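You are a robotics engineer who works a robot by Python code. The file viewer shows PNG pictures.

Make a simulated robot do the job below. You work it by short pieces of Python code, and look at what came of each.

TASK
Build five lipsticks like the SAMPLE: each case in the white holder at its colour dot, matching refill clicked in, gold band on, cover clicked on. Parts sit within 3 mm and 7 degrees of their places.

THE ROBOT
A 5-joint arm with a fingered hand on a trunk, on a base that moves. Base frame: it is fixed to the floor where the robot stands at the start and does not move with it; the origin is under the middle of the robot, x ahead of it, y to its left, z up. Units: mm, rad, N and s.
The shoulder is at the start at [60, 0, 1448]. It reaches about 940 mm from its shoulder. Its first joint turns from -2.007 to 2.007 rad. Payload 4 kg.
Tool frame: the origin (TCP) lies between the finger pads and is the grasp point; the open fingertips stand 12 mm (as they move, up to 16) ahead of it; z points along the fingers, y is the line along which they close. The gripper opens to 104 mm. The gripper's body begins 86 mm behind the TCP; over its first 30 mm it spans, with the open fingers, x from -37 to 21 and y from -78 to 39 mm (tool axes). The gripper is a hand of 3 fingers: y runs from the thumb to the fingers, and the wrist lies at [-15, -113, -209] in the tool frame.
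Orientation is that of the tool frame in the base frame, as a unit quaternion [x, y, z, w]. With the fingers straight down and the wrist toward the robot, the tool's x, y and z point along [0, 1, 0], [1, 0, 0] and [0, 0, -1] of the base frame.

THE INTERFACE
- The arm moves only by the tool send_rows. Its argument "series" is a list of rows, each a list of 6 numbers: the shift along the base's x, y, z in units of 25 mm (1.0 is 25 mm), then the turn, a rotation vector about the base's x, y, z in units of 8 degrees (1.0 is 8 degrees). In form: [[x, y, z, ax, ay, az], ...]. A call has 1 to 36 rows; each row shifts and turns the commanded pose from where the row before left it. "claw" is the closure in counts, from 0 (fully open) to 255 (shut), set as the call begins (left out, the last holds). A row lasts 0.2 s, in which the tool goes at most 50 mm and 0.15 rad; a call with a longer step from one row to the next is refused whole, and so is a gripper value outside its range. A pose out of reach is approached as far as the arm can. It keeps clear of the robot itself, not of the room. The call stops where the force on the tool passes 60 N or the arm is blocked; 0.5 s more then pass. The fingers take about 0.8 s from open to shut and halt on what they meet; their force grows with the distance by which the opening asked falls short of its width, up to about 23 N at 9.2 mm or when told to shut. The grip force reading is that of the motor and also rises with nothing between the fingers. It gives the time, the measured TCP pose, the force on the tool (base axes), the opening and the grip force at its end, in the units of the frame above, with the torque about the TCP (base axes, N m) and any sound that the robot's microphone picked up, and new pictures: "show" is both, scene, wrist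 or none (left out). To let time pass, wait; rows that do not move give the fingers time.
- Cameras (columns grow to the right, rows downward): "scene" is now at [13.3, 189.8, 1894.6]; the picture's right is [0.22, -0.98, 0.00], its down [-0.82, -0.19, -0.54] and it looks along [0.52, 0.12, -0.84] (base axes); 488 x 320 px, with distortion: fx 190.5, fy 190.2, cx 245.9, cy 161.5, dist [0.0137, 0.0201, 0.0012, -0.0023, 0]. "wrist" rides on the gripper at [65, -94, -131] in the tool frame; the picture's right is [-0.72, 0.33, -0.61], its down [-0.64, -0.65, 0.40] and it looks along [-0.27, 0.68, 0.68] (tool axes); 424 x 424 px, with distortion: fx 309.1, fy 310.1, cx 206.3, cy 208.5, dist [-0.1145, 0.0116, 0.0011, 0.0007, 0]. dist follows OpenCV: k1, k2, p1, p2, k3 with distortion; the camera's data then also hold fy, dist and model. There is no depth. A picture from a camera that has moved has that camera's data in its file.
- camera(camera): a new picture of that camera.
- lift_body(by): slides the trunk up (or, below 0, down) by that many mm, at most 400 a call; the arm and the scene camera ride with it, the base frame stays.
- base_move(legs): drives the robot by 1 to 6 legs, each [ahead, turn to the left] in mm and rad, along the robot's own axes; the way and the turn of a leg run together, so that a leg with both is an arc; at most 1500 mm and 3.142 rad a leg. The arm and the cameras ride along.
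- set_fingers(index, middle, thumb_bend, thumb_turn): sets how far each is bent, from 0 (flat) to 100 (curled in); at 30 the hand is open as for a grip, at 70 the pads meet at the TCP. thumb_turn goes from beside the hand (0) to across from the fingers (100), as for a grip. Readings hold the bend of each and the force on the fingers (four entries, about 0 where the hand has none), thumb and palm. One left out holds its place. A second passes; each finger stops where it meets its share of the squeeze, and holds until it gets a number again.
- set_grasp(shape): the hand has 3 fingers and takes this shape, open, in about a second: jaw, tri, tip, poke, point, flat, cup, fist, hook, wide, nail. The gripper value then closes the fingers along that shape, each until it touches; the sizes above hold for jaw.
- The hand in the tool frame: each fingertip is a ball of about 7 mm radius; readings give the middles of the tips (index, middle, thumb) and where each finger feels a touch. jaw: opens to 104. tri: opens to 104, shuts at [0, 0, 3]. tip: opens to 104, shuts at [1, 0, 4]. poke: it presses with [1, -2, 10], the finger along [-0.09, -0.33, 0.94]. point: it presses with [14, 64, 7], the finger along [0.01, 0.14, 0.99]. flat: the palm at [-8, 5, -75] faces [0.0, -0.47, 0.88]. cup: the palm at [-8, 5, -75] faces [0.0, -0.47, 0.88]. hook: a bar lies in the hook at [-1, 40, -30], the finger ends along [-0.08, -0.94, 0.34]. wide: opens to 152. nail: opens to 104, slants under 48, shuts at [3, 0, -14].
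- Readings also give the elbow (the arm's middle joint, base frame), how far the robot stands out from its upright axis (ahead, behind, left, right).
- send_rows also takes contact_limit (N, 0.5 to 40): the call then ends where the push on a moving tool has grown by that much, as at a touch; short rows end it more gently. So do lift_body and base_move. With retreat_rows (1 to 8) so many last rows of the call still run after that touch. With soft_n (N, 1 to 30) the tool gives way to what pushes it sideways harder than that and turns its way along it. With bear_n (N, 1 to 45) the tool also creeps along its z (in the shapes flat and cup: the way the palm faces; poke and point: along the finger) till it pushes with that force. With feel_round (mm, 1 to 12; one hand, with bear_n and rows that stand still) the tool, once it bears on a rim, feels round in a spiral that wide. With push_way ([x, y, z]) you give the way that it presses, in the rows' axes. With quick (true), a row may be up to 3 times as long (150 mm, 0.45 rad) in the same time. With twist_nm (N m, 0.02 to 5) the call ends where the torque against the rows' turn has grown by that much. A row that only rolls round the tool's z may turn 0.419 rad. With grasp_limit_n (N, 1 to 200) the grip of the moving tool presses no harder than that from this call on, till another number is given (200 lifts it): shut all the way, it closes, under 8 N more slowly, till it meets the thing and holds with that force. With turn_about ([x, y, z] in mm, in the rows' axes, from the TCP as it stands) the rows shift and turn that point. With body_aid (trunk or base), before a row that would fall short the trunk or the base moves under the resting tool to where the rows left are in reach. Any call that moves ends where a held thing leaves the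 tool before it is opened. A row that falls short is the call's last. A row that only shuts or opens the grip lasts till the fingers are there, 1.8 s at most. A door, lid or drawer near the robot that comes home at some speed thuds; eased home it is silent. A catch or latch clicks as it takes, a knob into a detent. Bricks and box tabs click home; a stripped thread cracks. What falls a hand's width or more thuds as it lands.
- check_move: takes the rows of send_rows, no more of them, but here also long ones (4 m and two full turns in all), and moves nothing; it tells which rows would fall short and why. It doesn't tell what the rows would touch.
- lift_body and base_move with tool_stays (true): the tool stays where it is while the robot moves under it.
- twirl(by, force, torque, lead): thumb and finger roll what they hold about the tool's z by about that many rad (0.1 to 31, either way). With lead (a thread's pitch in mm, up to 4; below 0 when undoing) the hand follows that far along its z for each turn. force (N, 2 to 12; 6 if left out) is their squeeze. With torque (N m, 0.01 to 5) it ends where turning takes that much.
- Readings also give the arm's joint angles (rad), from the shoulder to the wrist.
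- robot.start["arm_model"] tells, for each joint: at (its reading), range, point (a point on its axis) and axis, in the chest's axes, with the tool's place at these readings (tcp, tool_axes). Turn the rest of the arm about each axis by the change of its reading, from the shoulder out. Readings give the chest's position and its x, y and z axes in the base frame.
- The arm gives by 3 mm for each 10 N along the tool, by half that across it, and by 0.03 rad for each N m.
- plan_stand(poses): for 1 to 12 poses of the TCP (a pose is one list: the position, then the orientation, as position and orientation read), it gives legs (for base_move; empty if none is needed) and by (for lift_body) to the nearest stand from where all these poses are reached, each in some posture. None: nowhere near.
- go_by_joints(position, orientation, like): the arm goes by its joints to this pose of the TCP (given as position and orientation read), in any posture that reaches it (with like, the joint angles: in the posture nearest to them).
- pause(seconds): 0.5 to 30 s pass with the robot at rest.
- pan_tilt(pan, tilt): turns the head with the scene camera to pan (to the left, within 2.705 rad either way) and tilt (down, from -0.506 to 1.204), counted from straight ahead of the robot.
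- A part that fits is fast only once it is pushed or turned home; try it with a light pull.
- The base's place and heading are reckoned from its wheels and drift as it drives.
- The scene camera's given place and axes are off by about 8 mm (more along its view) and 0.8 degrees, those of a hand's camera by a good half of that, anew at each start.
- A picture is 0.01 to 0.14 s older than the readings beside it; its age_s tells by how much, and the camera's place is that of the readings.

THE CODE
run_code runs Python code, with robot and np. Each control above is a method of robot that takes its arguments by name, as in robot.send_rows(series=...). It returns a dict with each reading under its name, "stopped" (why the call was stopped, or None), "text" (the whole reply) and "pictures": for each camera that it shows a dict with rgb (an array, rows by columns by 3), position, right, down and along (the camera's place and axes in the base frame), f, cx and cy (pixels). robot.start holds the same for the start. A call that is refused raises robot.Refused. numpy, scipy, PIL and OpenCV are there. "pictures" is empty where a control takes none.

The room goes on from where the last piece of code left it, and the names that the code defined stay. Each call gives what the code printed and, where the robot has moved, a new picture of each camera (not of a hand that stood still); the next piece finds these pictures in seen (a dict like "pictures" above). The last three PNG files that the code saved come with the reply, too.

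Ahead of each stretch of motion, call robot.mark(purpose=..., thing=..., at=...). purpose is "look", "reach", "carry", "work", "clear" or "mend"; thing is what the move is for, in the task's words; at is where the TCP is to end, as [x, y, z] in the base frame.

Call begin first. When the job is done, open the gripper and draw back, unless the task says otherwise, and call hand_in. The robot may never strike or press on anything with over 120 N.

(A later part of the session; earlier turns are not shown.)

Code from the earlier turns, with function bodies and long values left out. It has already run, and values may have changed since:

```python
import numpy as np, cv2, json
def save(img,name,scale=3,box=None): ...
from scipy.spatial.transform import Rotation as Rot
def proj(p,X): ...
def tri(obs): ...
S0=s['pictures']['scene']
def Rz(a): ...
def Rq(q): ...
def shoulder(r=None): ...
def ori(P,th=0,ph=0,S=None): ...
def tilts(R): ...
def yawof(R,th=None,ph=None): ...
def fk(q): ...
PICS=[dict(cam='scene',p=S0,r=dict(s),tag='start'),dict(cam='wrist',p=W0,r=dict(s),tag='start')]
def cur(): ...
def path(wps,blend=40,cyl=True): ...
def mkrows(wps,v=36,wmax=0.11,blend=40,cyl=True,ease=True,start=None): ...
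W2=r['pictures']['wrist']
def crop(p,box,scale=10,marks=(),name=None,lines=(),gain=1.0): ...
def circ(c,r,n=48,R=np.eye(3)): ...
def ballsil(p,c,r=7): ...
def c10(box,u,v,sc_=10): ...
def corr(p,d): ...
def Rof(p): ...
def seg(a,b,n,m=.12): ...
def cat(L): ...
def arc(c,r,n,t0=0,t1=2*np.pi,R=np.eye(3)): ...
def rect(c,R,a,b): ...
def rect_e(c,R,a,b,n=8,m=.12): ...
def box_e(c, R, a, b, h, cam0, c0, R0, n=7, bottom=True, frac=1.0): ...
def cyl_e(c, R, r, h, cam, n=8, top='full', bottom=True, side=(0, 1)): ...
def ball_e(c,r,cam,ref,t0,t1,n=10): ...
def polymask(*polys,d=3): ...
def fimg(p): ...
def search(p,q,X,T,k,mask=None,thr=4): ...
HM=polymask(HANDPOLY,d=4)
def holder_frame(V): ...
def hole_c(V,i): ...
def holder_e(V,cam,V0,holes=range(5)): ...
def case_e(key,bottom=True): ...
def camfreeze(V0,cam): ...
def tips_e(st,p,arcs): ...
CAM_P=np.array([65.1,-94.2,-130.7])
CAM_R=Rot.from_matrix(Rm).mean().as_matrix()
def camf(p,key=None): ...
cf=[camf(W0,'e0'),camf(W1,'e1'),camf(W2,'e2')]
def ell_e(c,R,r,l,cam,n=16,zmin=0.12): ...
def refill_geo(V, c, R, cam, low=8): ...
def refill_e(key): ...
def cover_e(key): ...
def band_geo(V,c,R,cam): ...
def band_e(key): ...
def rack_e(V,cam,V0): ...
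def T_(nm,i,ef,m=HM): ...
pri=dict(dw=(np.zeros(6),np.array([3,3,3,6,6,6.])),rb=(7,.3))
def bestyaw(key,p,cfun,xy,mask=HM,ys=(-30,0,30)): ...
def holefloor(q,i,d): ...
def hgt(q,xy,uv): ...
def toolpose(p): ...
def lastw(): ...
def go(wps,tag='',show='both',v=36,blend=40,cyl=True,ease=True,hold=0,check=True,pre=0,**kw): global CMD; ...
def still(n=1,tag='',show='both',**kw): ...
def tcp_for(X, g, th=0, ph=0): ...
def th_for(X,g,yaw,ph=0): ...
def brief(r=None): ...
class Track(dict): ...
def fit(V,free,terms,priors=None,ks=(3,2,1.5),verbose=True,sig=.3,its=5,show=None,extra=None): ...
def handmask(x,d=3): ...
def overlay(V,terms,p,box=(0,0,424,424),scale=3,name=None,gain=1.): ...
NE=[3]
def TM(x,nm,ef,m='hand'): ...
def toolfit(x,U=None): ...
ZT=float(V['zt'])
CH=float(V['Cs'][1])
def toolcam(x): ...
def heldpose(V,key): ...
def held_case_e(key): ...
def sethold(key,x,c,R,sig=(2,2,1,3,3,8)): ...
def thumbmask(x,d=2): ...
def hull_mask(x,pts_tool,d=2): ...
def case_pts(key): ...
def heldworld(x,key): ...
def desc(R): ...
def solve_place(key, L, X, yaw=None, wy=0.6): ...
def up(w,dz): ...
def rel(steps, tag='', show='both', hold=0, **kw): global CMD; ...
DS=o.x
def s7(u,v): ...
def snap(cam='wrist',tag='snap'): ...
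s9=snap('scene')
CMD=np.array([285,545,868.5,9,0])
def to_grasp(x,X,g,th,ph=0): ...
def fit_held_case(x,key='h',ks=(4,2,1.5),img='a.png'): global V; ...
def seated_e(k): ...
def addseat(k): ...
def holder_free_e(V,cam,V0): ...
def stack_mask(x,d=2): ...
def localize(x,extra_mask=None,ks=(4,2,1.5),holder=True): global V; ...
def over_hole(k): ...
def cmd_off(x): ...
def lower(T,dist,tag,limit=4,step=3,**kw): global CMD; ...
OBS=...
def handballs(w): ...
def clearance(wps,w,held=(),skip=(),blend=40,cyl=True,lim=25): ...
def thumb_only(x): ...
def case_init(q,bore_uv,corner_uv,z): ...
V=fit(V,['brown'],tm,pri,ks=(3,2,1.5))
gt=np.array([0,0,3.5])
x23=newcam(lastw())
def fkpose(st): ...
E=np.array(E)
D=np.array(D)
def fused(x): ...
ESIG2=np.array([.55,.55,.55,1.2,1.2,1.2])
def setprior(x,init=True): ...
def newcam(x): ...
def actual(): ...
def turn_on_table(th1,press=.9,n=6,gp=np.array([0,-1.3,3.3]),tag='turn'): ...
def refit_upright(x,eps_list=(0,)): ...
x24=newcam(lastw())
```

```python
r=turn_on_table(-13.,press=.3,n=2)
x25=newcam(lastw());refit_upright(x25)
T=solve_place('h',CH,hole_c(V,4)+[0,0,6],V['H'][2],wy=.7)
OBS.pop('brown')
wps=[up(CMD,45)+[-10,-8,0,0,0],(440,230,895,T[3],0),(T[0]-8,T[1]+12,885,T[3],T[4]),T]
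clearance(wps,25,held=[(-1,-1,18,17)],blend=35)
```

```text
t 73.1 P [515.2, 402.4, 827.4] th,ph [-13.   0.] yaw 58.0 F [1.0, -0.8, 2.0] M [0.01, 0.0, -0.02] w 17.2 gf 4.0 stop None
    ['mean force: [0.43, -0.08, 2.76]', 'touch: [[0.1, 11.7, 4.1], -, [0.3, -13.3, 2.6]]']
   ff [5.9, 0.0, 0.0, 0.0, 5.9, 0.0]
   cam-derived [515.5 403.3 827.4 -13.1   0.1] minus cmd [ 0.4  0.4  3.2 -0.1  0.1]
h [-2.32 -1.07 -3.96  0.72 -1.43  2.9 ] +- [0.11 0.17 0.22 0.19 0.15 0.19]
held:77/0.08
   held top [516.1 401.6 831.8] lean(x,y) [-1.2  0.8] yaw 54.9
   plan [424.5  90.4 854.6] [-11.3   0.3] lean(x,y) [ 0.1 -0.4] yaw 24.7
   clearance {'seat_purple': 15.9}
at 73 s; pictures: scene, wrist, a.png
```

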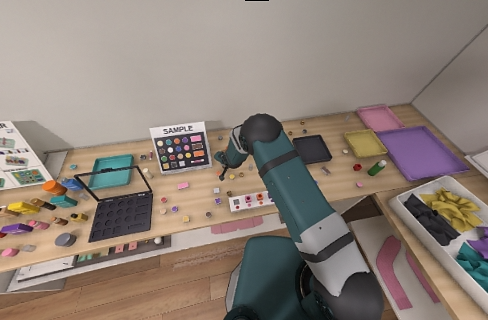

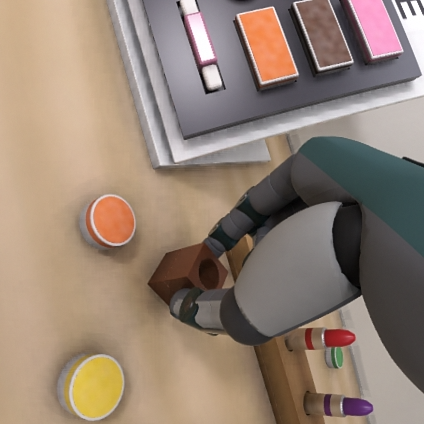

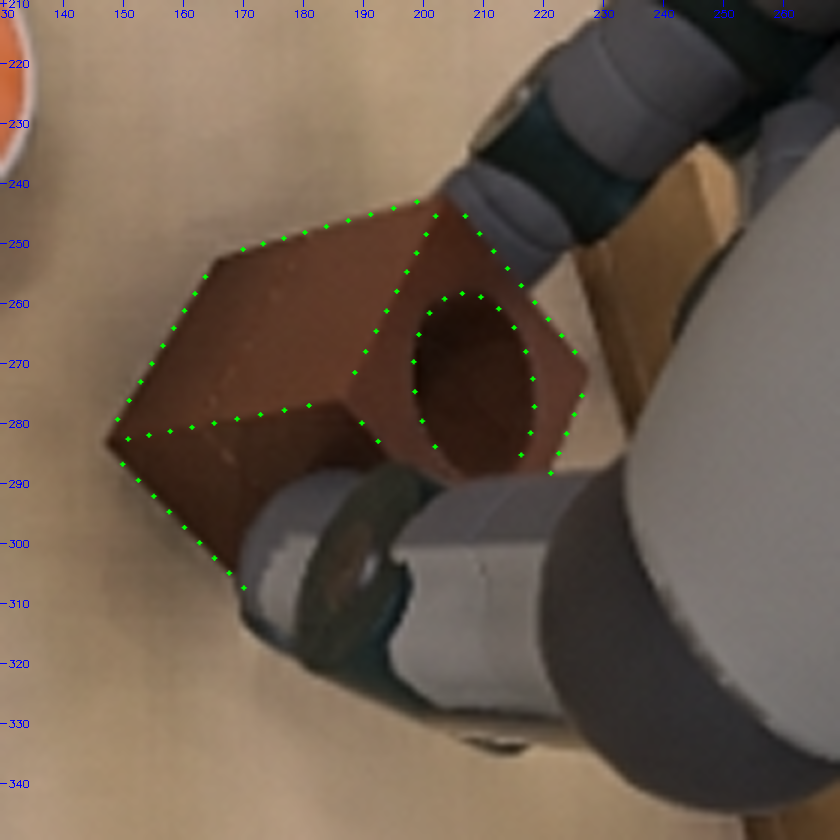

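```python
robot.mark(purpose='carry',thing='brown case',at=up(T,-20)[:3].round(1).tolist())
r=go(wps,'over_brown',v=32,blend=35,claw=255,grasp_limit_n=7)
x26,d=over_hole('brown')
```

```text
t 76.4 P [425.5, 90.5, 856.2] th,ph [-11.2   0.2] yaw 27.5 F [0.2, 0.1, 0.6] M [0.01, 0.01, 0.0] w 15.6 gf 7.1 stop None
    ['touch: [[0.9, 11.7, 5.1], -, [-0.3, -13.1, 2.9]]']
   cam-derived [424.4  91.1 856.4 -11.2   0.3] minus cmd [-0.2  0.7  1.8  0.1  0. ]
e26 [-1.03 -0.23 -0.17  0.27  2.47  1.33] +- [0.09 0.11 0.09 0.38 0.36 0.3 ]
H@26:73/0.08 rack@26:50/0.09 cov1@26:31/0.09 band1@26:24/0.20 r_purple@26:44/0.06 r_brown@26:44/0.08 r_pink@26:44/0.08
   tool fit [423.   91.8 856.1] minus cmd [-1.5  1.4  1.6]
h [-0.99 -0.91 -3.45  0.95 -9.14  0.83] +- [0.12 0.2  0.24 0.22 0.16 0.18]
held:75/0.12
   held top [422.3  91.1 859.7] lean(x,y) [-2.9  6.6] yaw 26.6
   bottom-hole [-0.29 -1.3   7.07]
at 76 s; pictures: scene, wrist, a.png
```

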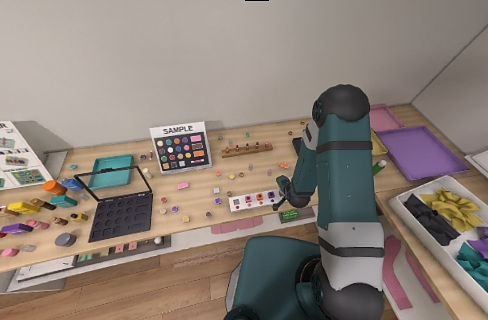

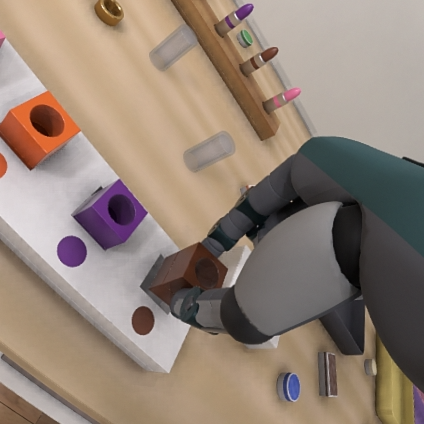

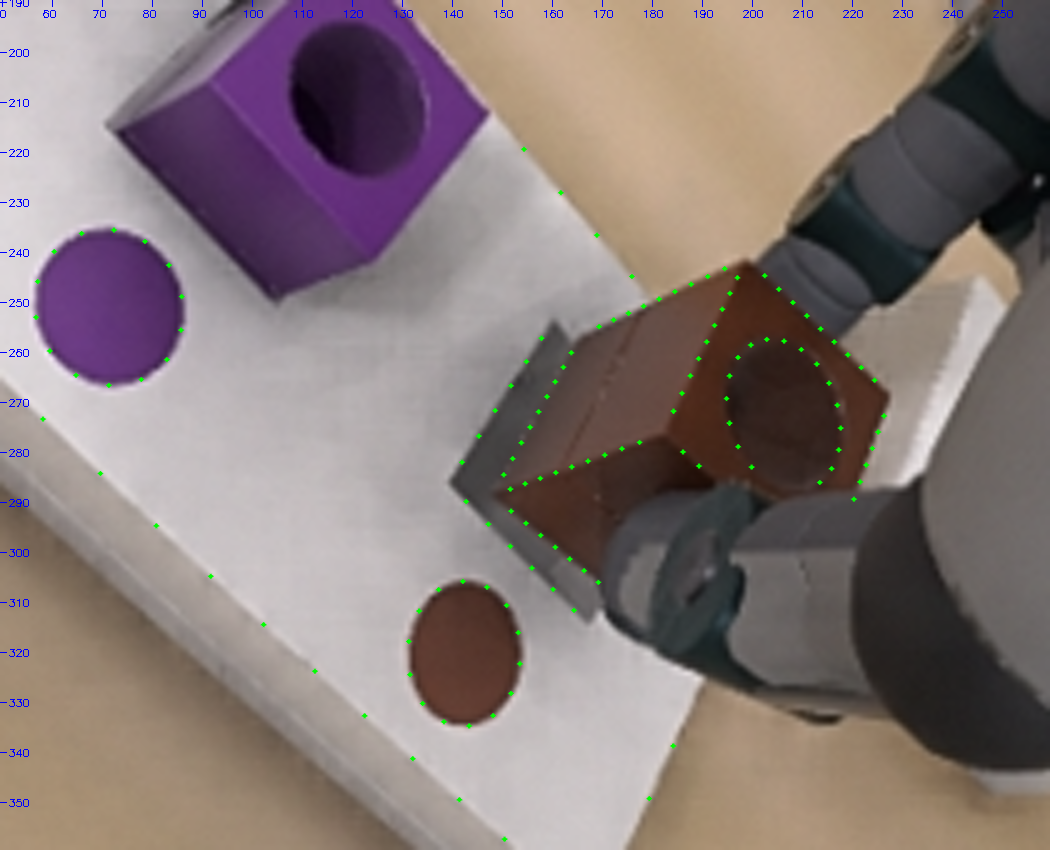

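```python
tm=x26['tm']+[TM(x26,'s'+k,seated_e(k)) for k in('purple','orange')]
pr=dict(pri);pr['H']=(V['H'].copy(),np.array([2,2,1,.05]))
U=fit(V,[x26['ek'],'H','s_purple','s_orange','sz'],tm,pr,ks=(3,2,1.5))
print(V['H'],hole_c(U,3),hole_c(U,2),pri[x26['ek']][0])
overlay(U,tm,x26['p'],(0,80,200,280),5,'a.png')
P_,R_=toolfit(x26,U);c,Rh=heldpose(V,'h');print(P_+R_@(c-Rh[:,2]*CH)-hole_c(U,4))
for wy in(1,1.5,2.5): solve_place('h',CH-2,hole_c(V,4)+[0,0,6],V['H'][2],wy=wy)
```

```text
e26 [-0.72 -0.29 -0.01  0.29  1.97  0.73] +- [0.18 0.23 0.13 0.56 0.51 0.4 ]
H [378.75 190.49  24.24 821.52] +- [0.13 0.17 0.04 0.05]
s_purple [401.46 138.98  24.05] +- [0.18 0.16 0.18]
s_orange [379.4  190.02  24.51] +- [0.16 0.18 0.16]
sz 18.42 +- [0.2]
H@26:74/0.08 rack@26:50/0.08 cov1@26:31/0.16 band1@26:24/0.18 r_purple@26:44/0.06 r_brown@26:44/0.07 r_pink@26:44/0.08 spurple@26:64/0.10 sorange@26:63/0.10
[378.46298624 190.58463482  24.21129774 821.52163888] [401.65377495 139.60627636 821.52373771] [378.74796184 190.48742543 821.52373771] [ 0.30751154 -0.1404543   0.79260753 -0.6890047   1.32602073  0.47012029]
[-0.35624738 -1.27037469  7.16499133]
   plan [424.5  91.5 853.3] [-7.6  0.2] lean(x,y) [-0.8  3.6] yaw 21.7
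   plan [424.4  91.9 853.3] [-8.3  0. ] lean(x,y) [-1.   4.4] yaw 22.9
   plan [424.3  92.1 853.2] [-8.8 -0.1] lean(x,y) [-1.1  4.9] yaw 23.7
at 76 s; pictures: a.png
```

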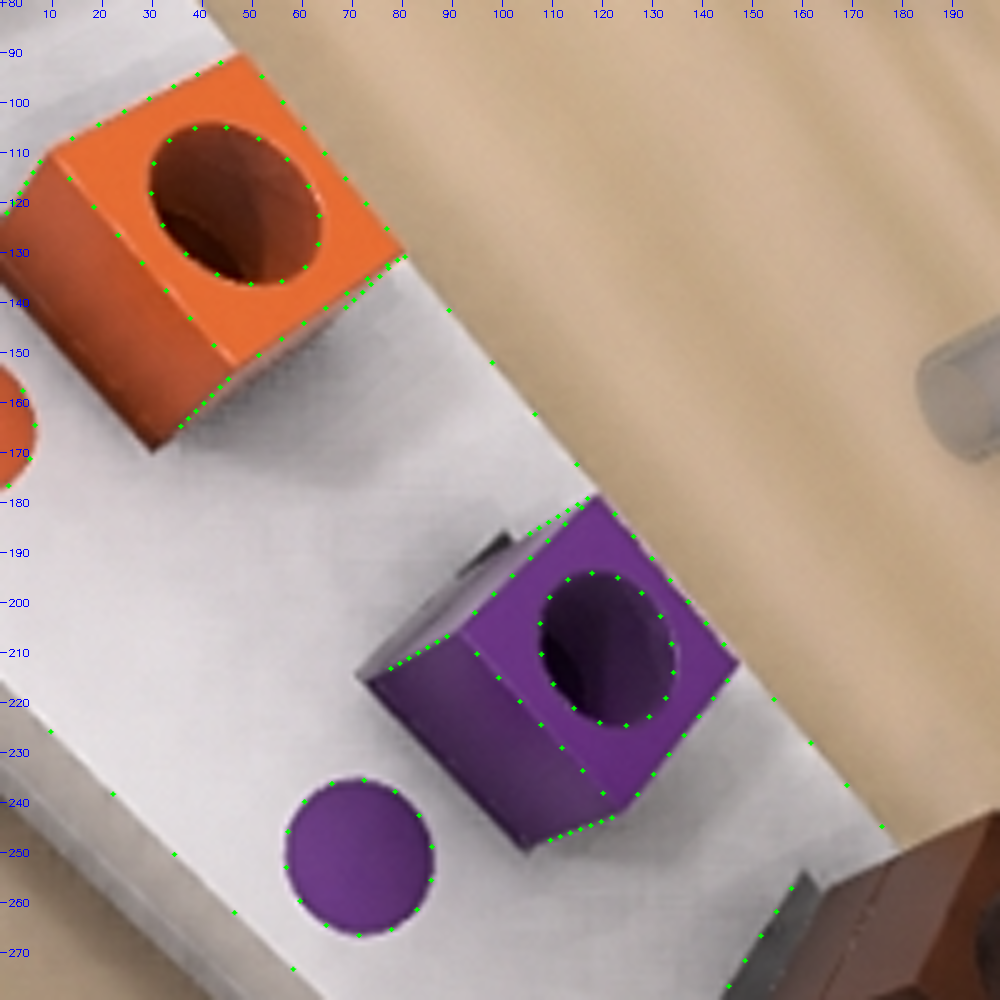

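```python
for k in('s_purple','s_orange','sz'): V[k]=U[k]
OFF=cmd_off(x26);print(OFF)
T=solve_place('h',CH-2,hole_c(V,4)+[0,0,6],V['H'][2],wy=1.5)-OFF
tv=holder_frame(V)[1][:,1]
r=rel([T-CMD,(0,0,-3),(0,0,-3)]+[np.r_[-.22*tv[:2],-3]]*4+[(0,0,-1.5)],'in_brown',contact_limit=3)
if r['stopped']: CMD[2]=actual()[2]-OFF[2]
x27=newcam(lastw());crop(x27['p'],(50,190,260,360),5,name='a.png')
```

```text
[-1.50918461  1.39873847  1.5823873   0.08021644  0.14098816]
   plan [424.4  91.9 853.3] [-8.3  0. ] lean(x,y) [-1.   4.4] yaw 22.9
t 78.7 P [424.7, 90.2, 835.5] th,ph [-8.4 -0.1] yaw 23.7 F [-0.4, -1.4, 0.7] M [0.04, -0.01, 0.0] w 15.5 gf 7.4 stop stopped in row 8: the force on the tool changed by as much as was asked; the commanded pose now lies on the row's line, as far along as the tool got
    ['touch: [[0.8, 10.6, 4.7], -, [0.2, -14.0, 3.5]]', "stopped in row 8: the force on the tool changed by as much as was asked; the commanded pose now lies on the row's line, as far along as the tool got"]
   ff [8.2, 0.0, 0.1, 0.0, 9.0, 0.0]
   cam-derived [426.1  90.3 835.6  -8.4  -0. ] minus cmd [-0.1  0.6  3.4  0.   0.1]
at 79 s; pictures: scene, wrist, a.png
```

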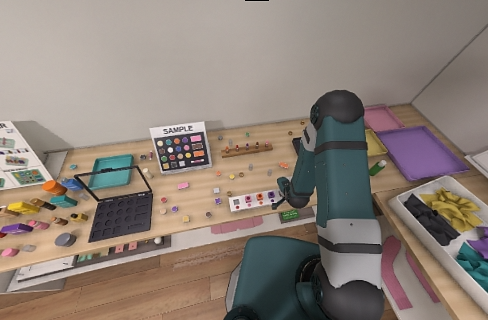

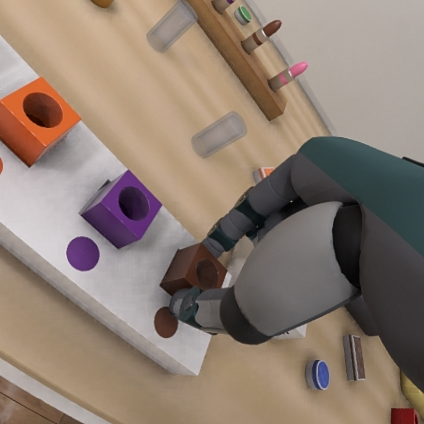

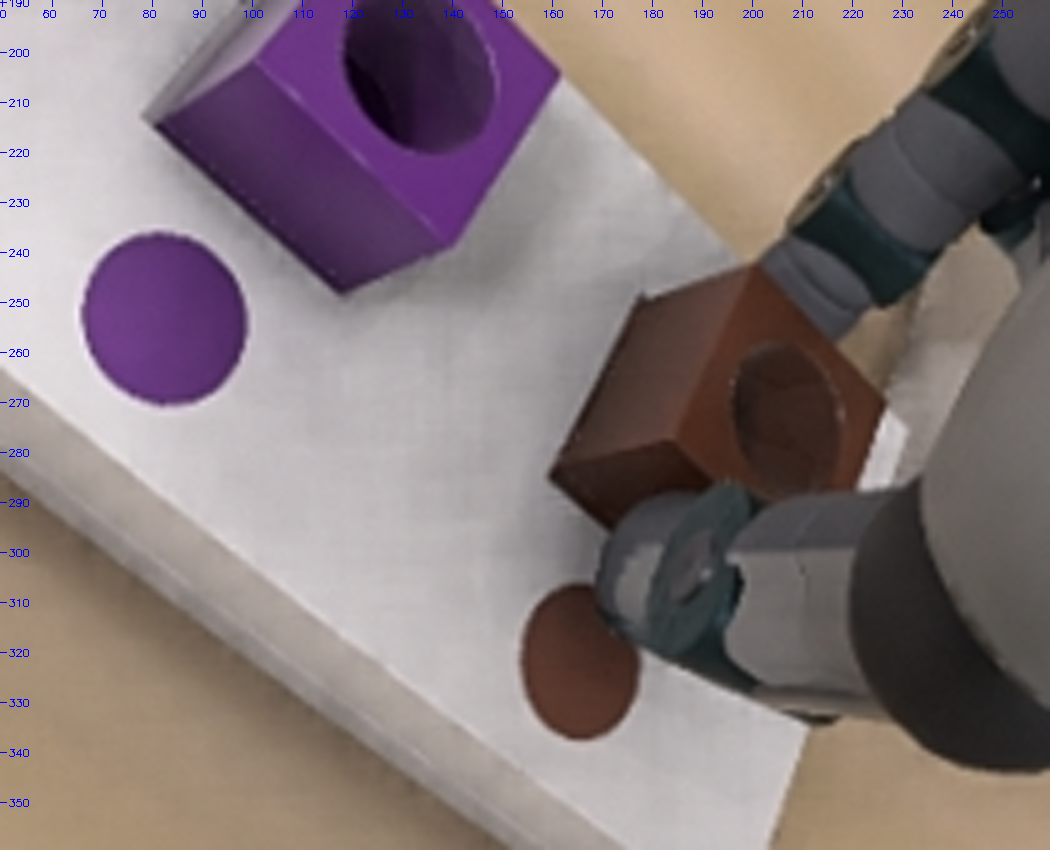

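```python
addseat('brown')
S9=corr(s9['p'],DS);q2=cf[2](V)
def s8(u,v): return (230+(u+.5)/8-.5,95+(v+.5)/8-.5)
V['gb']=np.array([672,-378,19.])
gb_e=lambda V,cam,V0: cyl_e([*V['gb'][:2],ZT+40],np.eye(3),V['gb'][2],40,cam,10,top=None)
cfs=lambda V:S9
cfs0=lambda V:corr(S0,DS)
tm=[('w2',W2,cf[2],gb_e,HM),('s9',s9['p'],cfs,gb_e,None),('s0',S0,cfs0,gb_e,None)]
U=fit(V,['gb'],tm,pri,ks=(3,2,1.5));V['gb']=U['gb']
def hgt(q,xy,uv,z0=780,z1=1000):
    zs=np.arange(z0,z1,.1);u=proj(q,np.c_[np.tile(xy[:2],(len(zs),1)),zs]);e=np.linalg.norm(u-uv,axis=1);return round(zs[e.argmin()],1),round(e.min(),2)
print('cap top',hgt(S9,V['gb'],s8(1232,540)))
L=[proj(S9,circ([*V['gb'][:2],z],r_)) for z,r_ in((800,V['gb'][2]),(880,V['gb'][2]),(905,13))]
crop(s9['p'],(345,150,395,190),20,name='a.png',lines=L)
```

```text
gb [ 662.07 -362.51   18.74] +- [0.42 0.39 0.22]
w2:11/0.19 s9:30/0.06 s0:30/0.12
cap top (np.float64(909.3), np.float64(0.32))
at 79 s; pictures: a.png
```

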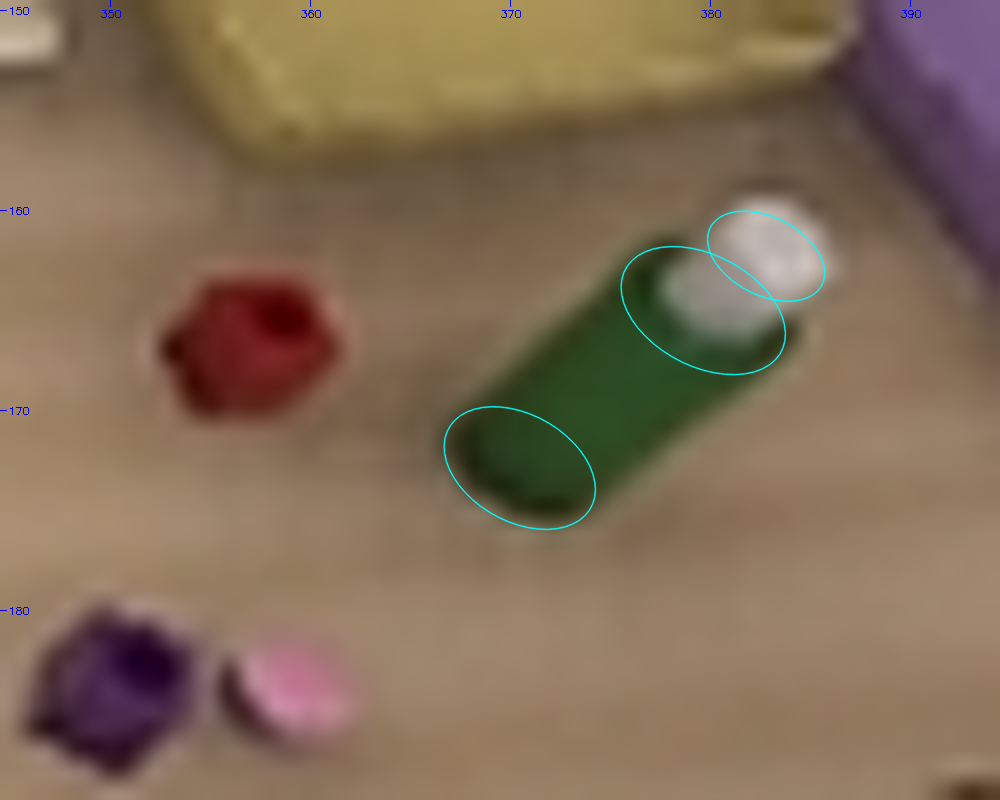

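```python
OBS['green']=(663,-364,19,886);OBS['greencap']=(663,-364,14,911)
X=np.r_[V['red'][:2],ZT+CH-9]
thr=th_for(X,gt,V['red'][2]-45);print(thr)
Pg=tcp_for(X,gt,thr)
wps=[up(CMD,60)+[-6,0,0,3,0],(425,10,945,0,0),(Pg[0]-70,Pg[1]+75,925,thr,0),(*Pg[:2],Pg[2]+26,thr,0)]
clearance(wps+[np.r_[Pg,thr,0]],50,blend=45)
robot.mark(purpose='reach',thing='red case',at=Pg.round(1).tolist())
r=go(wps,'pre_red',v=38,blend=45,pre=1,claw=130)
x28=newcam(lastw());save(x28['p']['rgb'],'a.png',2)
tm=[TM(x28,'red',case_e('red'),thumbmask(x28))]
V=fit(V,['red'],tm,pri,ks=(5,3,2,1.5))
```

```text
0.6692405013633642
   clearance {'sampleblock': 20.4, 'red': 7.1, 'seat_brown': 5.8}
t 83.6 P [671.4, -287.9, 852.9] th,ph [ 0.7 -0.1] yaw -27.5 F [-0.1, 0.2, -0.1] M [0.0, -0.02, 0.0] w 51.5 gf 0.2 stop None
   cam-derived [ 671.7 -287.2  853.3    0.7   -0.1] minus cmd [ 1.   0.2  1.5 -0.  -0.1]
red [ 671.42 -287.4    17.35] +- [0.05 0.05 0.28]
red@28:59/0.09
at 84 s; pictures: scene, wrist, a.png
```

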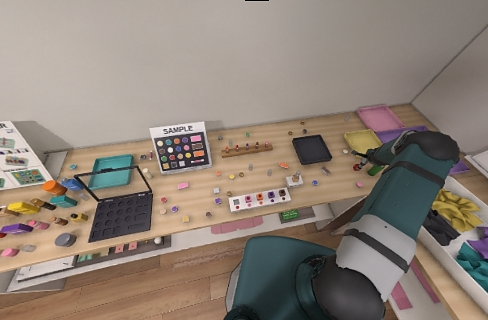

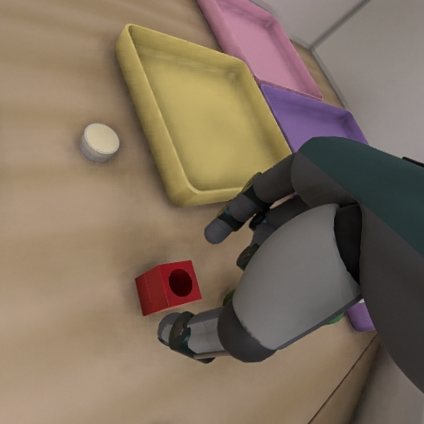

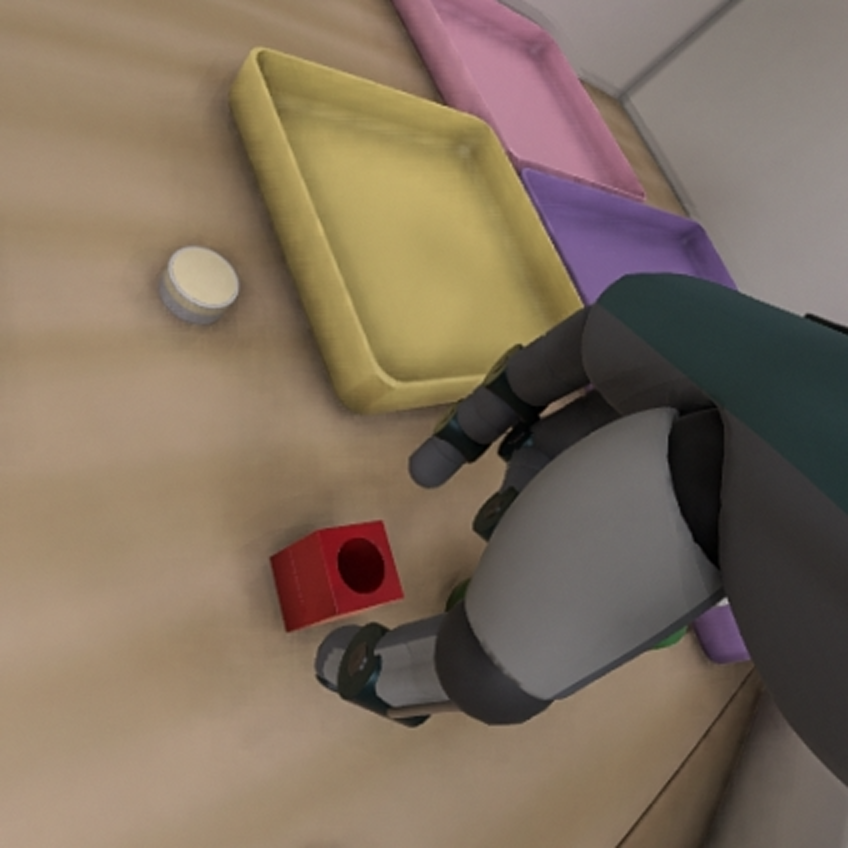

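```python
X=np.r_[V['red'][:2],ZT+CH-9]
T=to_grasp(x28,X,np.array([.2,-.8,3.5]),thr)
r=go([T],'at_red',v=14,show='none')
r=still(1,'grip_red',claw=255,grasp_limit_n=3.5)
x29=newcam(lastw())
sethold('h',x29,np.r_[V['red'][:2],ZT+CH+.3],Rz(np.radians(V['red'][2])),sig=(2,2,1,3,3,20));fit_held_case(x29,ks=(6,4,3,2,1.5))
```

```text
Pg [ 672.  -288.   825.9] off [1.  0.2 1.5]
t 84.7 P [671.8, -289.1, 826.9] th,ph [0.7 0. ] yaw -27.5 F [-0.2, 0.0, -1.4] M [-0.01, 0.04, 0.0] w 51.5 gf 0.0 stop None
t 86.2 P [671.6, -289.0, 826.8] th,ph [0.7 0. ] yaw -27.5 F [0.3, -0.6, -0.2] M [0.01, -0.01, 0.0] w 30.9 gf 3.0 stop None
    ['mean force: [-0.08, -0.04, 0.02]', 'touch: [[1.1, 17.1, 3.8], -, [3.0, -19.6, 3.1]]']
   tips [[0.2, 21.9, 3.6], [-9.5, -3.9, -50.5], [0.6, -23.9, 2.8]] ff [3.3, 0.0, 0.0, 0.0, 3.1, 0.0] bend [58.0, 95.0, 57.0, 100.0]
   cam-derived [ 671.9 -288.6  825.6    0.6   -0. ] minus cmd [ 0.8 -0.5  1.2 -0.  -0. ]
h [ 1.5  -1.66 -5.56 -0.03 -0.48  1.42] +- [0.12 0.18 0.24 0.25 0.24 0.36]
held:68/0.13
   held top [ 671.  -286.6  831.2] lean(x,y) [0.2 0.4] yaw 15.9
at 86 s; pictures: scene, wrist, a.png
```

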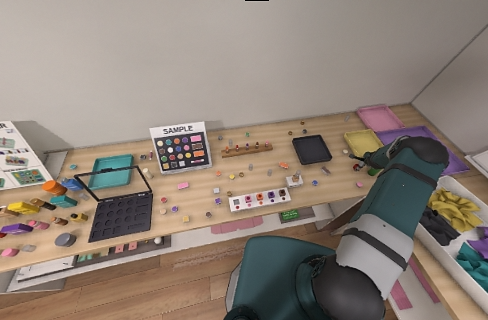

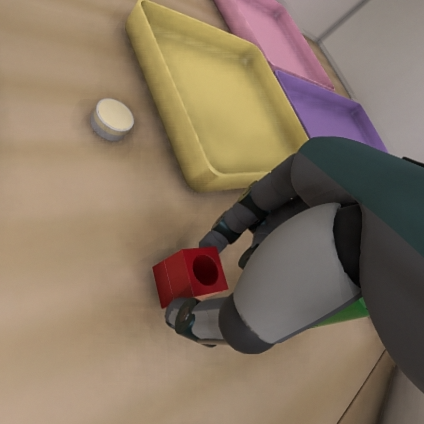

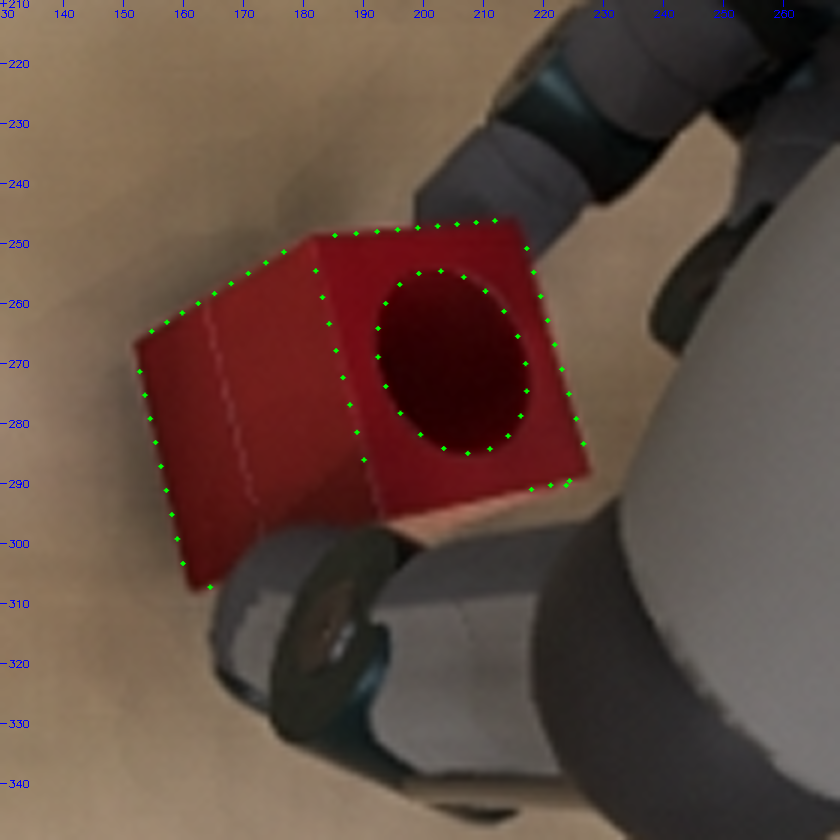

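```python
gp=np.array([.8,-1.3,3.3])
Xp=CMD[:3]+ori(CMD[:3],*CMD[3:])@gp;rad=Xp-shoulder();rad[2]=0;rad/=np.linalg.norm(rad)
c=CMD.copy();steps=[];n=9
for i in range(1,n+1):
    u=i/n;sm=u*u*(3-2*u);t=CMD[3]+(-21-CMD[3])*u
    nx=np.r_[tcp_for(Xp-rad*65*sm-[0,0,.8],gp,t),t,0];steps.append(nx-c);c=nx
robot.mark(purpose='work',thing='red case',at=c[:3].round(1).tolist())
r=rel(steps,'turn_red',hold=2)
x30=newcam(lastw());P,R=toolfit(x30)
sethold('h',x30,P+R@gp+[0,0,9],Rz(np.radians(yawof(R)+43.4)),sig=(2,2,1.5,8,8,20));fit_held_case(x30,ks=(6,4,3,2,1.5))
```

```text
t 87.7 P [650.2, -277.4, 825.0] th,ph [-8.4  0.5] yaw -15.0 F [-0.9, -0.8, -0.2] M [-0.03, -0.02, 0.01] w 9.3 gf 0.0 stop stopped in row 6: the held thing left the tool; the commanded pose is now the measured one
    ['stopped in row 6: the held thing left the tool; the commanded pose is now the measured one']
   ff [0.1, 0.1, 0.0, 0.0, 0.0, 0.0]
   cam-derived [ 650.  -277.7  823.8   -8.3    0.4] minus cmd [ 37.2 -19.1   0.1  12.7   0.4]
h [ 0.84 -2.48 -7.09  6.18 -6.45 10.79] +- [0.35 0.58 0.73 0.61 0.69 0.82]
held:20/0.25
   held top [ 648.  -275.3  830.7] lean(x,y) [6.5 4.3] yaw 16.6
at 88 s; pictures: scene, wrist, a.png
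```

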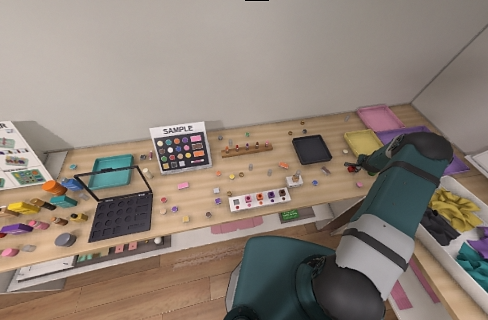

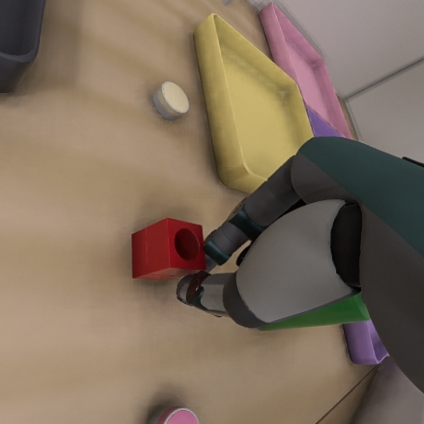

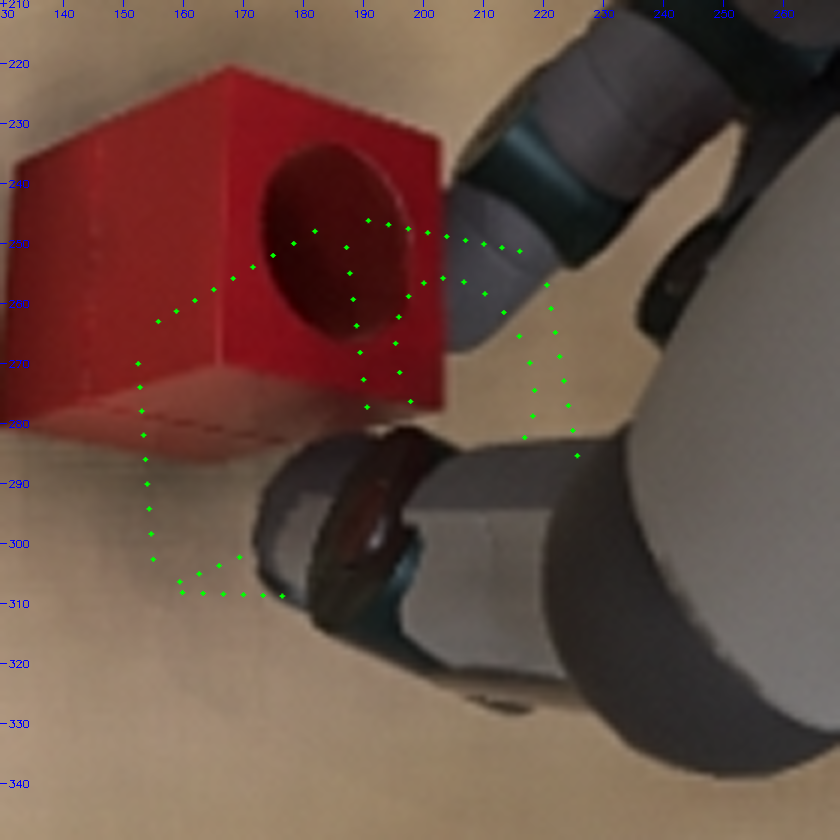

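```python
CMD=actual();print(CMD)
q=x30['cf'](V)
V['red']=case_init(q,(185.5,249.5),(168,220.3),ZT+CH);print(V['red'])
tm=[TM(x30,'red',case_e('red'),thumbmask(x30))]
V=fit(V,['red'],tm,pri,ks=(3,2,1.5));overlay(V,tm,x30['p'],(110,200,260,330),5,'a.png')
P,R=toolfit(x30);print('in tool',R.T@(np.r_[V['red'][:2],ZT+CH-8]-P),yawof(R),r['fingertips'])
X=np.r_[V['red'][:2],ZT+CH-7.5]
thh=th_for(hole_c(V,0)+[0,0,10],gt,V['H'][2]);print('th hole',thh,'yaw needed here',yawof(ori(tcp_for(X,gt,thh),thh)),'yaw at th0',yawof(ori(tcp_for(X,gt,0),0)))
for t in(0,8,12,15.5,20,25):
    Pg=tcp_for(X,gt,t);Rg=ori(Pg,t);print(t,round(yawof(Rg),1),[(Rg.T@(np.array([663,-364,z])-Pg)).round(0) for z in(860,886,911)])
```

```text
[ 649.99869328 -277.71335384  823.81599082   -8.34422574    0.44674254]
[ 651.9245825  -257.73151646   12.21443397]
red [ 651.85 -258.07   13.76] +- [0.03 0.04 0.19]
red@30:74/0.14
in tool [19.30988663 -3.2847986  -2.41265489] -15.0342762984149 [[1.3, 12.1, 3.1], [-9.6, -4.0, -47.3], [0.0, -14.4, 2.9]]
th hole 14.934618824267128 yaw needed here -45.00011115113201 yaw at th0 -24.889129530895538
0 -24.9 [array([-91.,  55., -33.]), array([-91.,  55., -59.]), array([-91.,  55., -84.])]
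8 -36.1 [array([-73.,  71., -43.]), array([-70.,  71., -69.]), array([-66.,  71., -94.])]
12 -41.3 [array([-63.,  78., -47.]), array([-58.,  78., -72.]), array([-52.,  78., -97.])]
15.5 -45.7 [array([-54.,  84., -49.]), array([-47.,  84., -74.]), array([-40.,  84., -98.])]
20 -50.8 [array([-42.,  89., -50.]), array([-34.,  89., -75.]), array([-25.,  89., -98.])]
25 -55.9 [array([-30.,  94., -50.]), array([-19.,  94., -74.]), array([ -9.,  94., -97.])]
at 88 s; pictures: a.png
```

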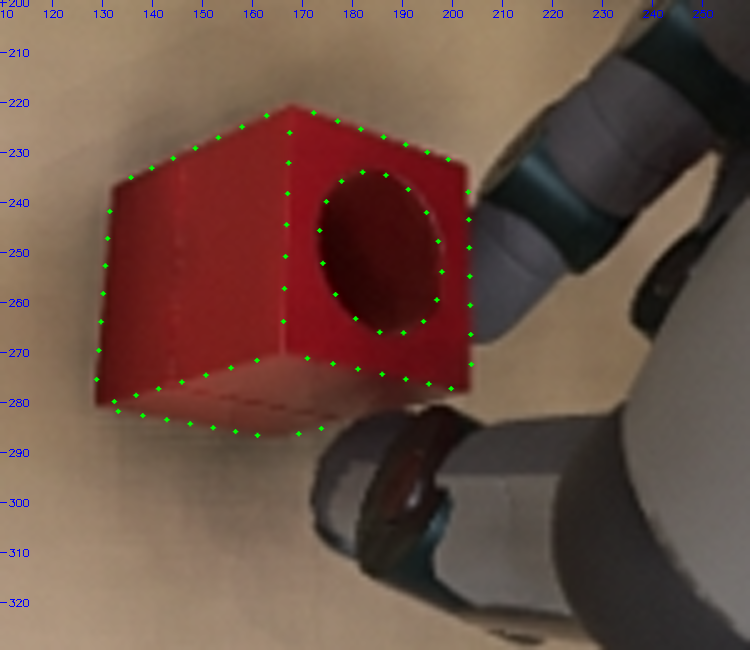

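```python
gq=np.array([.6,-1.,3.5]);th0=-26.
T=to_grasp(x30,X,gq,th0);print(yawof(ori(T[:3],th0)))
OBS.pop('red');clearance([T],55)
robot.mark(purpose='mend',thing='red case',at=T[:3].round(1).tolist())
r=go([T],'at_red2',v=8,pre=1,claw=120)
x31=newcam(lastw())
tm=[TM(x31,'red',case_e('red'),thumbmask(x31))]
V=fit(V,['red'],tm,pri,ks=(5,3,2,1.5));overlay(V,tm,x31['p'],(110,200,260,330),5,'a.png')
P,R=toolfit(x31);print('in tool',R.T@(np.r_[V['red'][:2],ZT+CH-7.5]-P),yawof(R),r['fingertips'])
```

```text
Pg [ 652.7 -257.   827.3] off [0. 0. 0.]
7.693581922561873
   clearance {}
t 90.8 P [652.2, -256.2, 829.2] th,ph [-26.   0.] yaw 7.7 F [-0.1, 0.4, 0.5] M [0.0, -0.01, -0.01] w 54.5 gf 0.0 stop None
   cam-derived [ 652.2 -256.3  827.8  -26.    -0.1] minus cmd [-0.5  0.7  0.5 -0.  -0.1]
red [ 651.24 -255.45   20.66] +- [0.1  0.07 0.49]
red@31:31/0.15
in tool [ 2.57298791 -0.83846095  3.14712052] 7.794052964075526 [[0.1, 35.3, 3.9], [-9.6, -4.0, -47.3], [-0.4, -36.6, 2.9]]
at 91 s; pictures: scene, wrist, a.png
```

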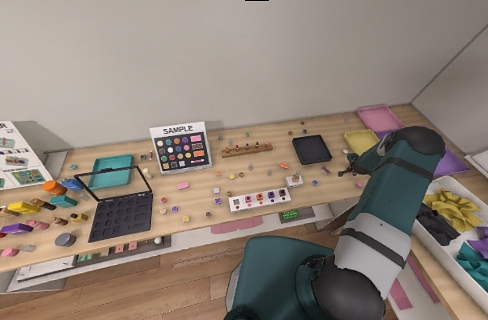

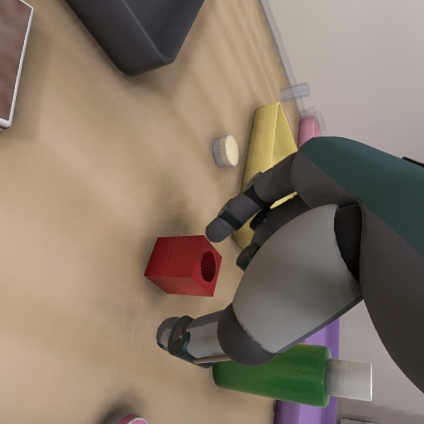

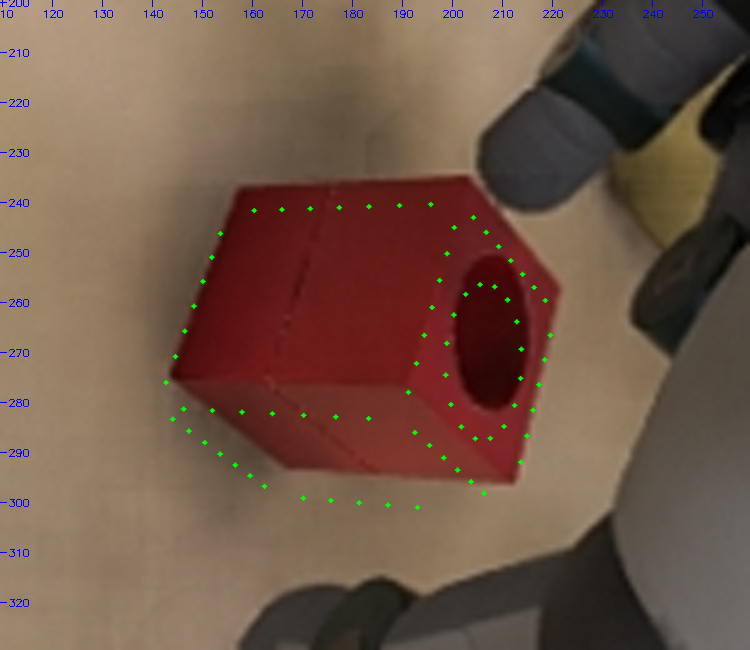

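```python
q=x31['cf'](V)
V['red']=case_init(q,(207.8,265.8),(203.2,234.4),ZT+CH);print(V['red'])
V=fit(V,['red'],tm,pri,ks=(4,3,2,1.5));overlay(V,tm,x31['p'],(110,200,260,330),5,'a.png')
P,R=toolfit(x31);print('in tool',R.T@(np.r_[V['red'][:2],ZT+CH-7.5]-P),yawof(R))
U=fit(V,['gb'],[TM(x31,'gb',gb_e,None),('w2',W2,cf[2],gb_e,HM),('s9',s9['p'],cfs,gb_e,None)],pri,ks=(4,3,2,1.5));V['gb']=U['gb']
print(hgt(q,V['gb'],(328,377)),hgt(q,V['gb'],(372,382)))
V['cov4']=np.array([1041.,-253]);print(tri([(q,(307,89)),(S9,s8(946,172))]),tri([(q,(283,95)),(S9,s8(926,202))]))
crop(x31['p'],(240,60,340,140),9,name='b.png')
```

```text
[ 654.4761803  -254.09917116   20.15107838]
red [ 654.47 -254.28   20.6 ] +- [0.04 0.05 0.21]
red@31:75/0.17
in tool [3.22452005 2.52138319 2.82319309] 7.794052964075526
gb [ 663.59 -364.22   18.91] +- [0.2  0.27 0.12]
gb@31:18/0.14 w2:10/0.57 s9:30/0.10
(np.float64(879.8), np.float64(0.09)) (np.float64(907.8), np.float64(0.19))
(array([1030.57994018, -251.15232103,  840.91708463]), [1.4513276972149562, 1.4513276972148397]) (array([1037.25925023, -253.04370054,  802.73498731]), [1.2761224606015413, 1.2761224606014134])
at 91 s; pictures: a.png, b.png
```

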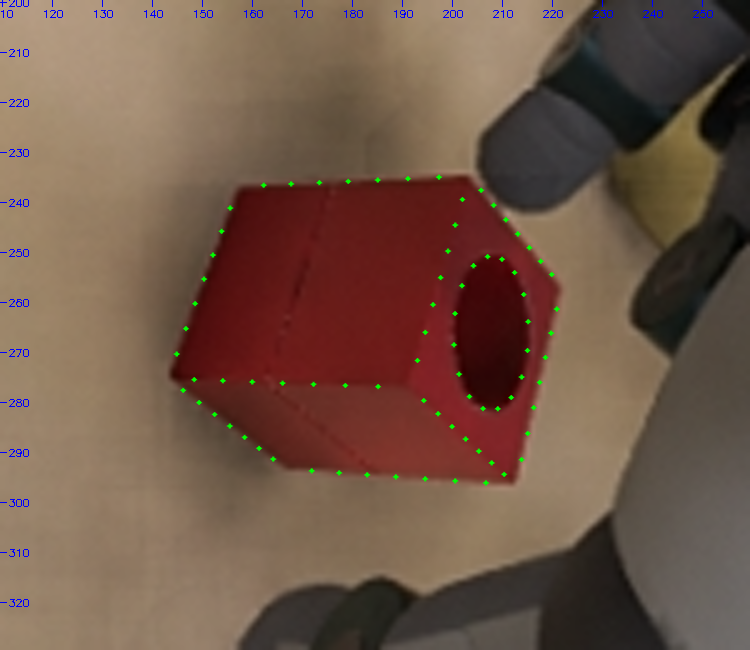

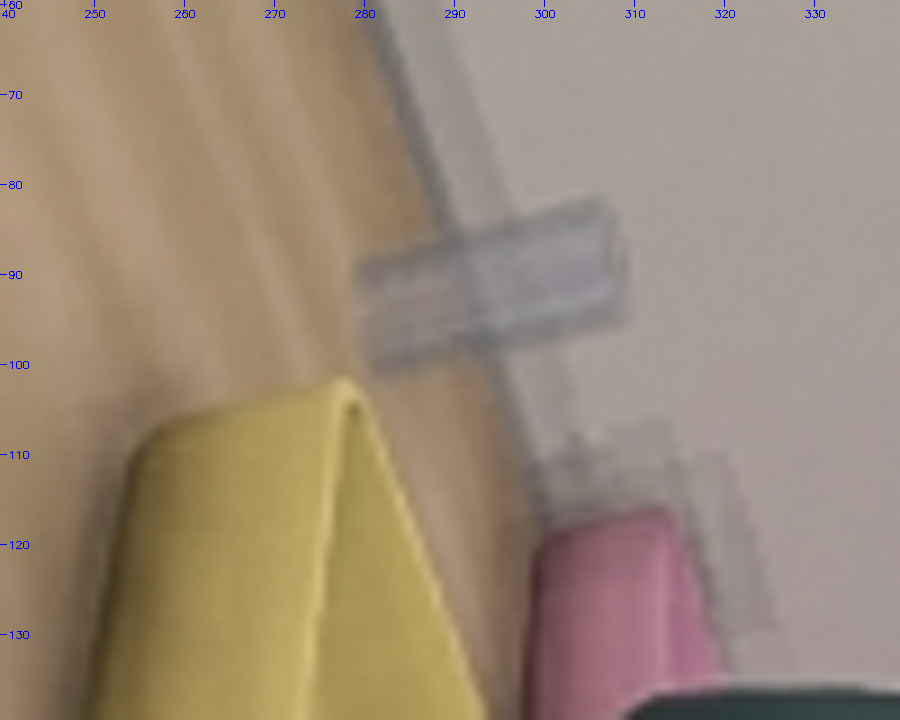

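```python
OBS['green']=(663.6,-364.2,19,881);OBS['greencap']=(663.6,-364.2,14,909);OBS['farcov']=(1034,-252,11,842);V['cov4']=np.array([1034.,-252])
X=np.r_[V['red'][:2],ZT+CH-8];th0=-30.
T=to_grasp(x31,X,np.array([.3,-1.,3.5]),th0)
r=rel([(T-CMD)/2]*2,'adj',show='none')
r=still(1,'grip_red2',claw=255,grasp_limit_n=4.5)
x32=newcam(lastw())
sethold('h',x32,np.r_[V['red'][:2],ZT+CH+.3],Rz(np.radians(V['red'][2]-2)),sig=(2,2,1,3,3,20));fit_held_case(x32,ks=(6,4,3,2,1.5))
```

```text
Pg [ 655.2 -252.6  826.6] off [-0.5  0.7  0.5]
t 91.5 P [654.5, -252.8, 825.6] th,ph [-29.9  -0.3] yaw 12.1 F [-0.7, -0.1, -0.5] M [-0.04, 0.02, 0.02] w 54.5 gf 0.0 stop None
   ff [0.0, 0.0, 0.0, 0.0, 0.0, 0.0]
t 93.6 P [654.7, -252.6, 826.0] th,ph [-29.9  -0.3] yaw 12.1 F [0.4, -0.3, 0.4] M [0.04, 0.02, -0.02] w 16.8 gf 4.0 stop None
    ['mean force: [0.08, 0.17, 0.28]', 'touch: [[-0.1, 9.0, 5.7], -, [1.2, -15.9, 2.9]]']
   tips [[-0.1, 14.4, 4.7], [-8.1, -4.0, -51.9], [0.2, -22.0, 2.5]] ff [5.6, 0.0, 0.1, 0.0, 5.7, 0.0] bend [63.0, 96.0, 60.0, 100.0]
   cam-derived [ 655.2 -252.9  826.5  -30.    -0.3] minus cmd [-0.5  0.4  0.5  0.  -0.3]
h [-4.59 -3.65 -3.28  0.83  0.41  0.13] +- [0.1  0.17 0.2  0.25 0.2  0.24]
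held:69/0.11
   held top [ 652.1 -255.9  831.7] lean(x,y) [ 0.7 -0.3] yaw 18.1
at 94 s; pictures: scene, wrist, a.png
```

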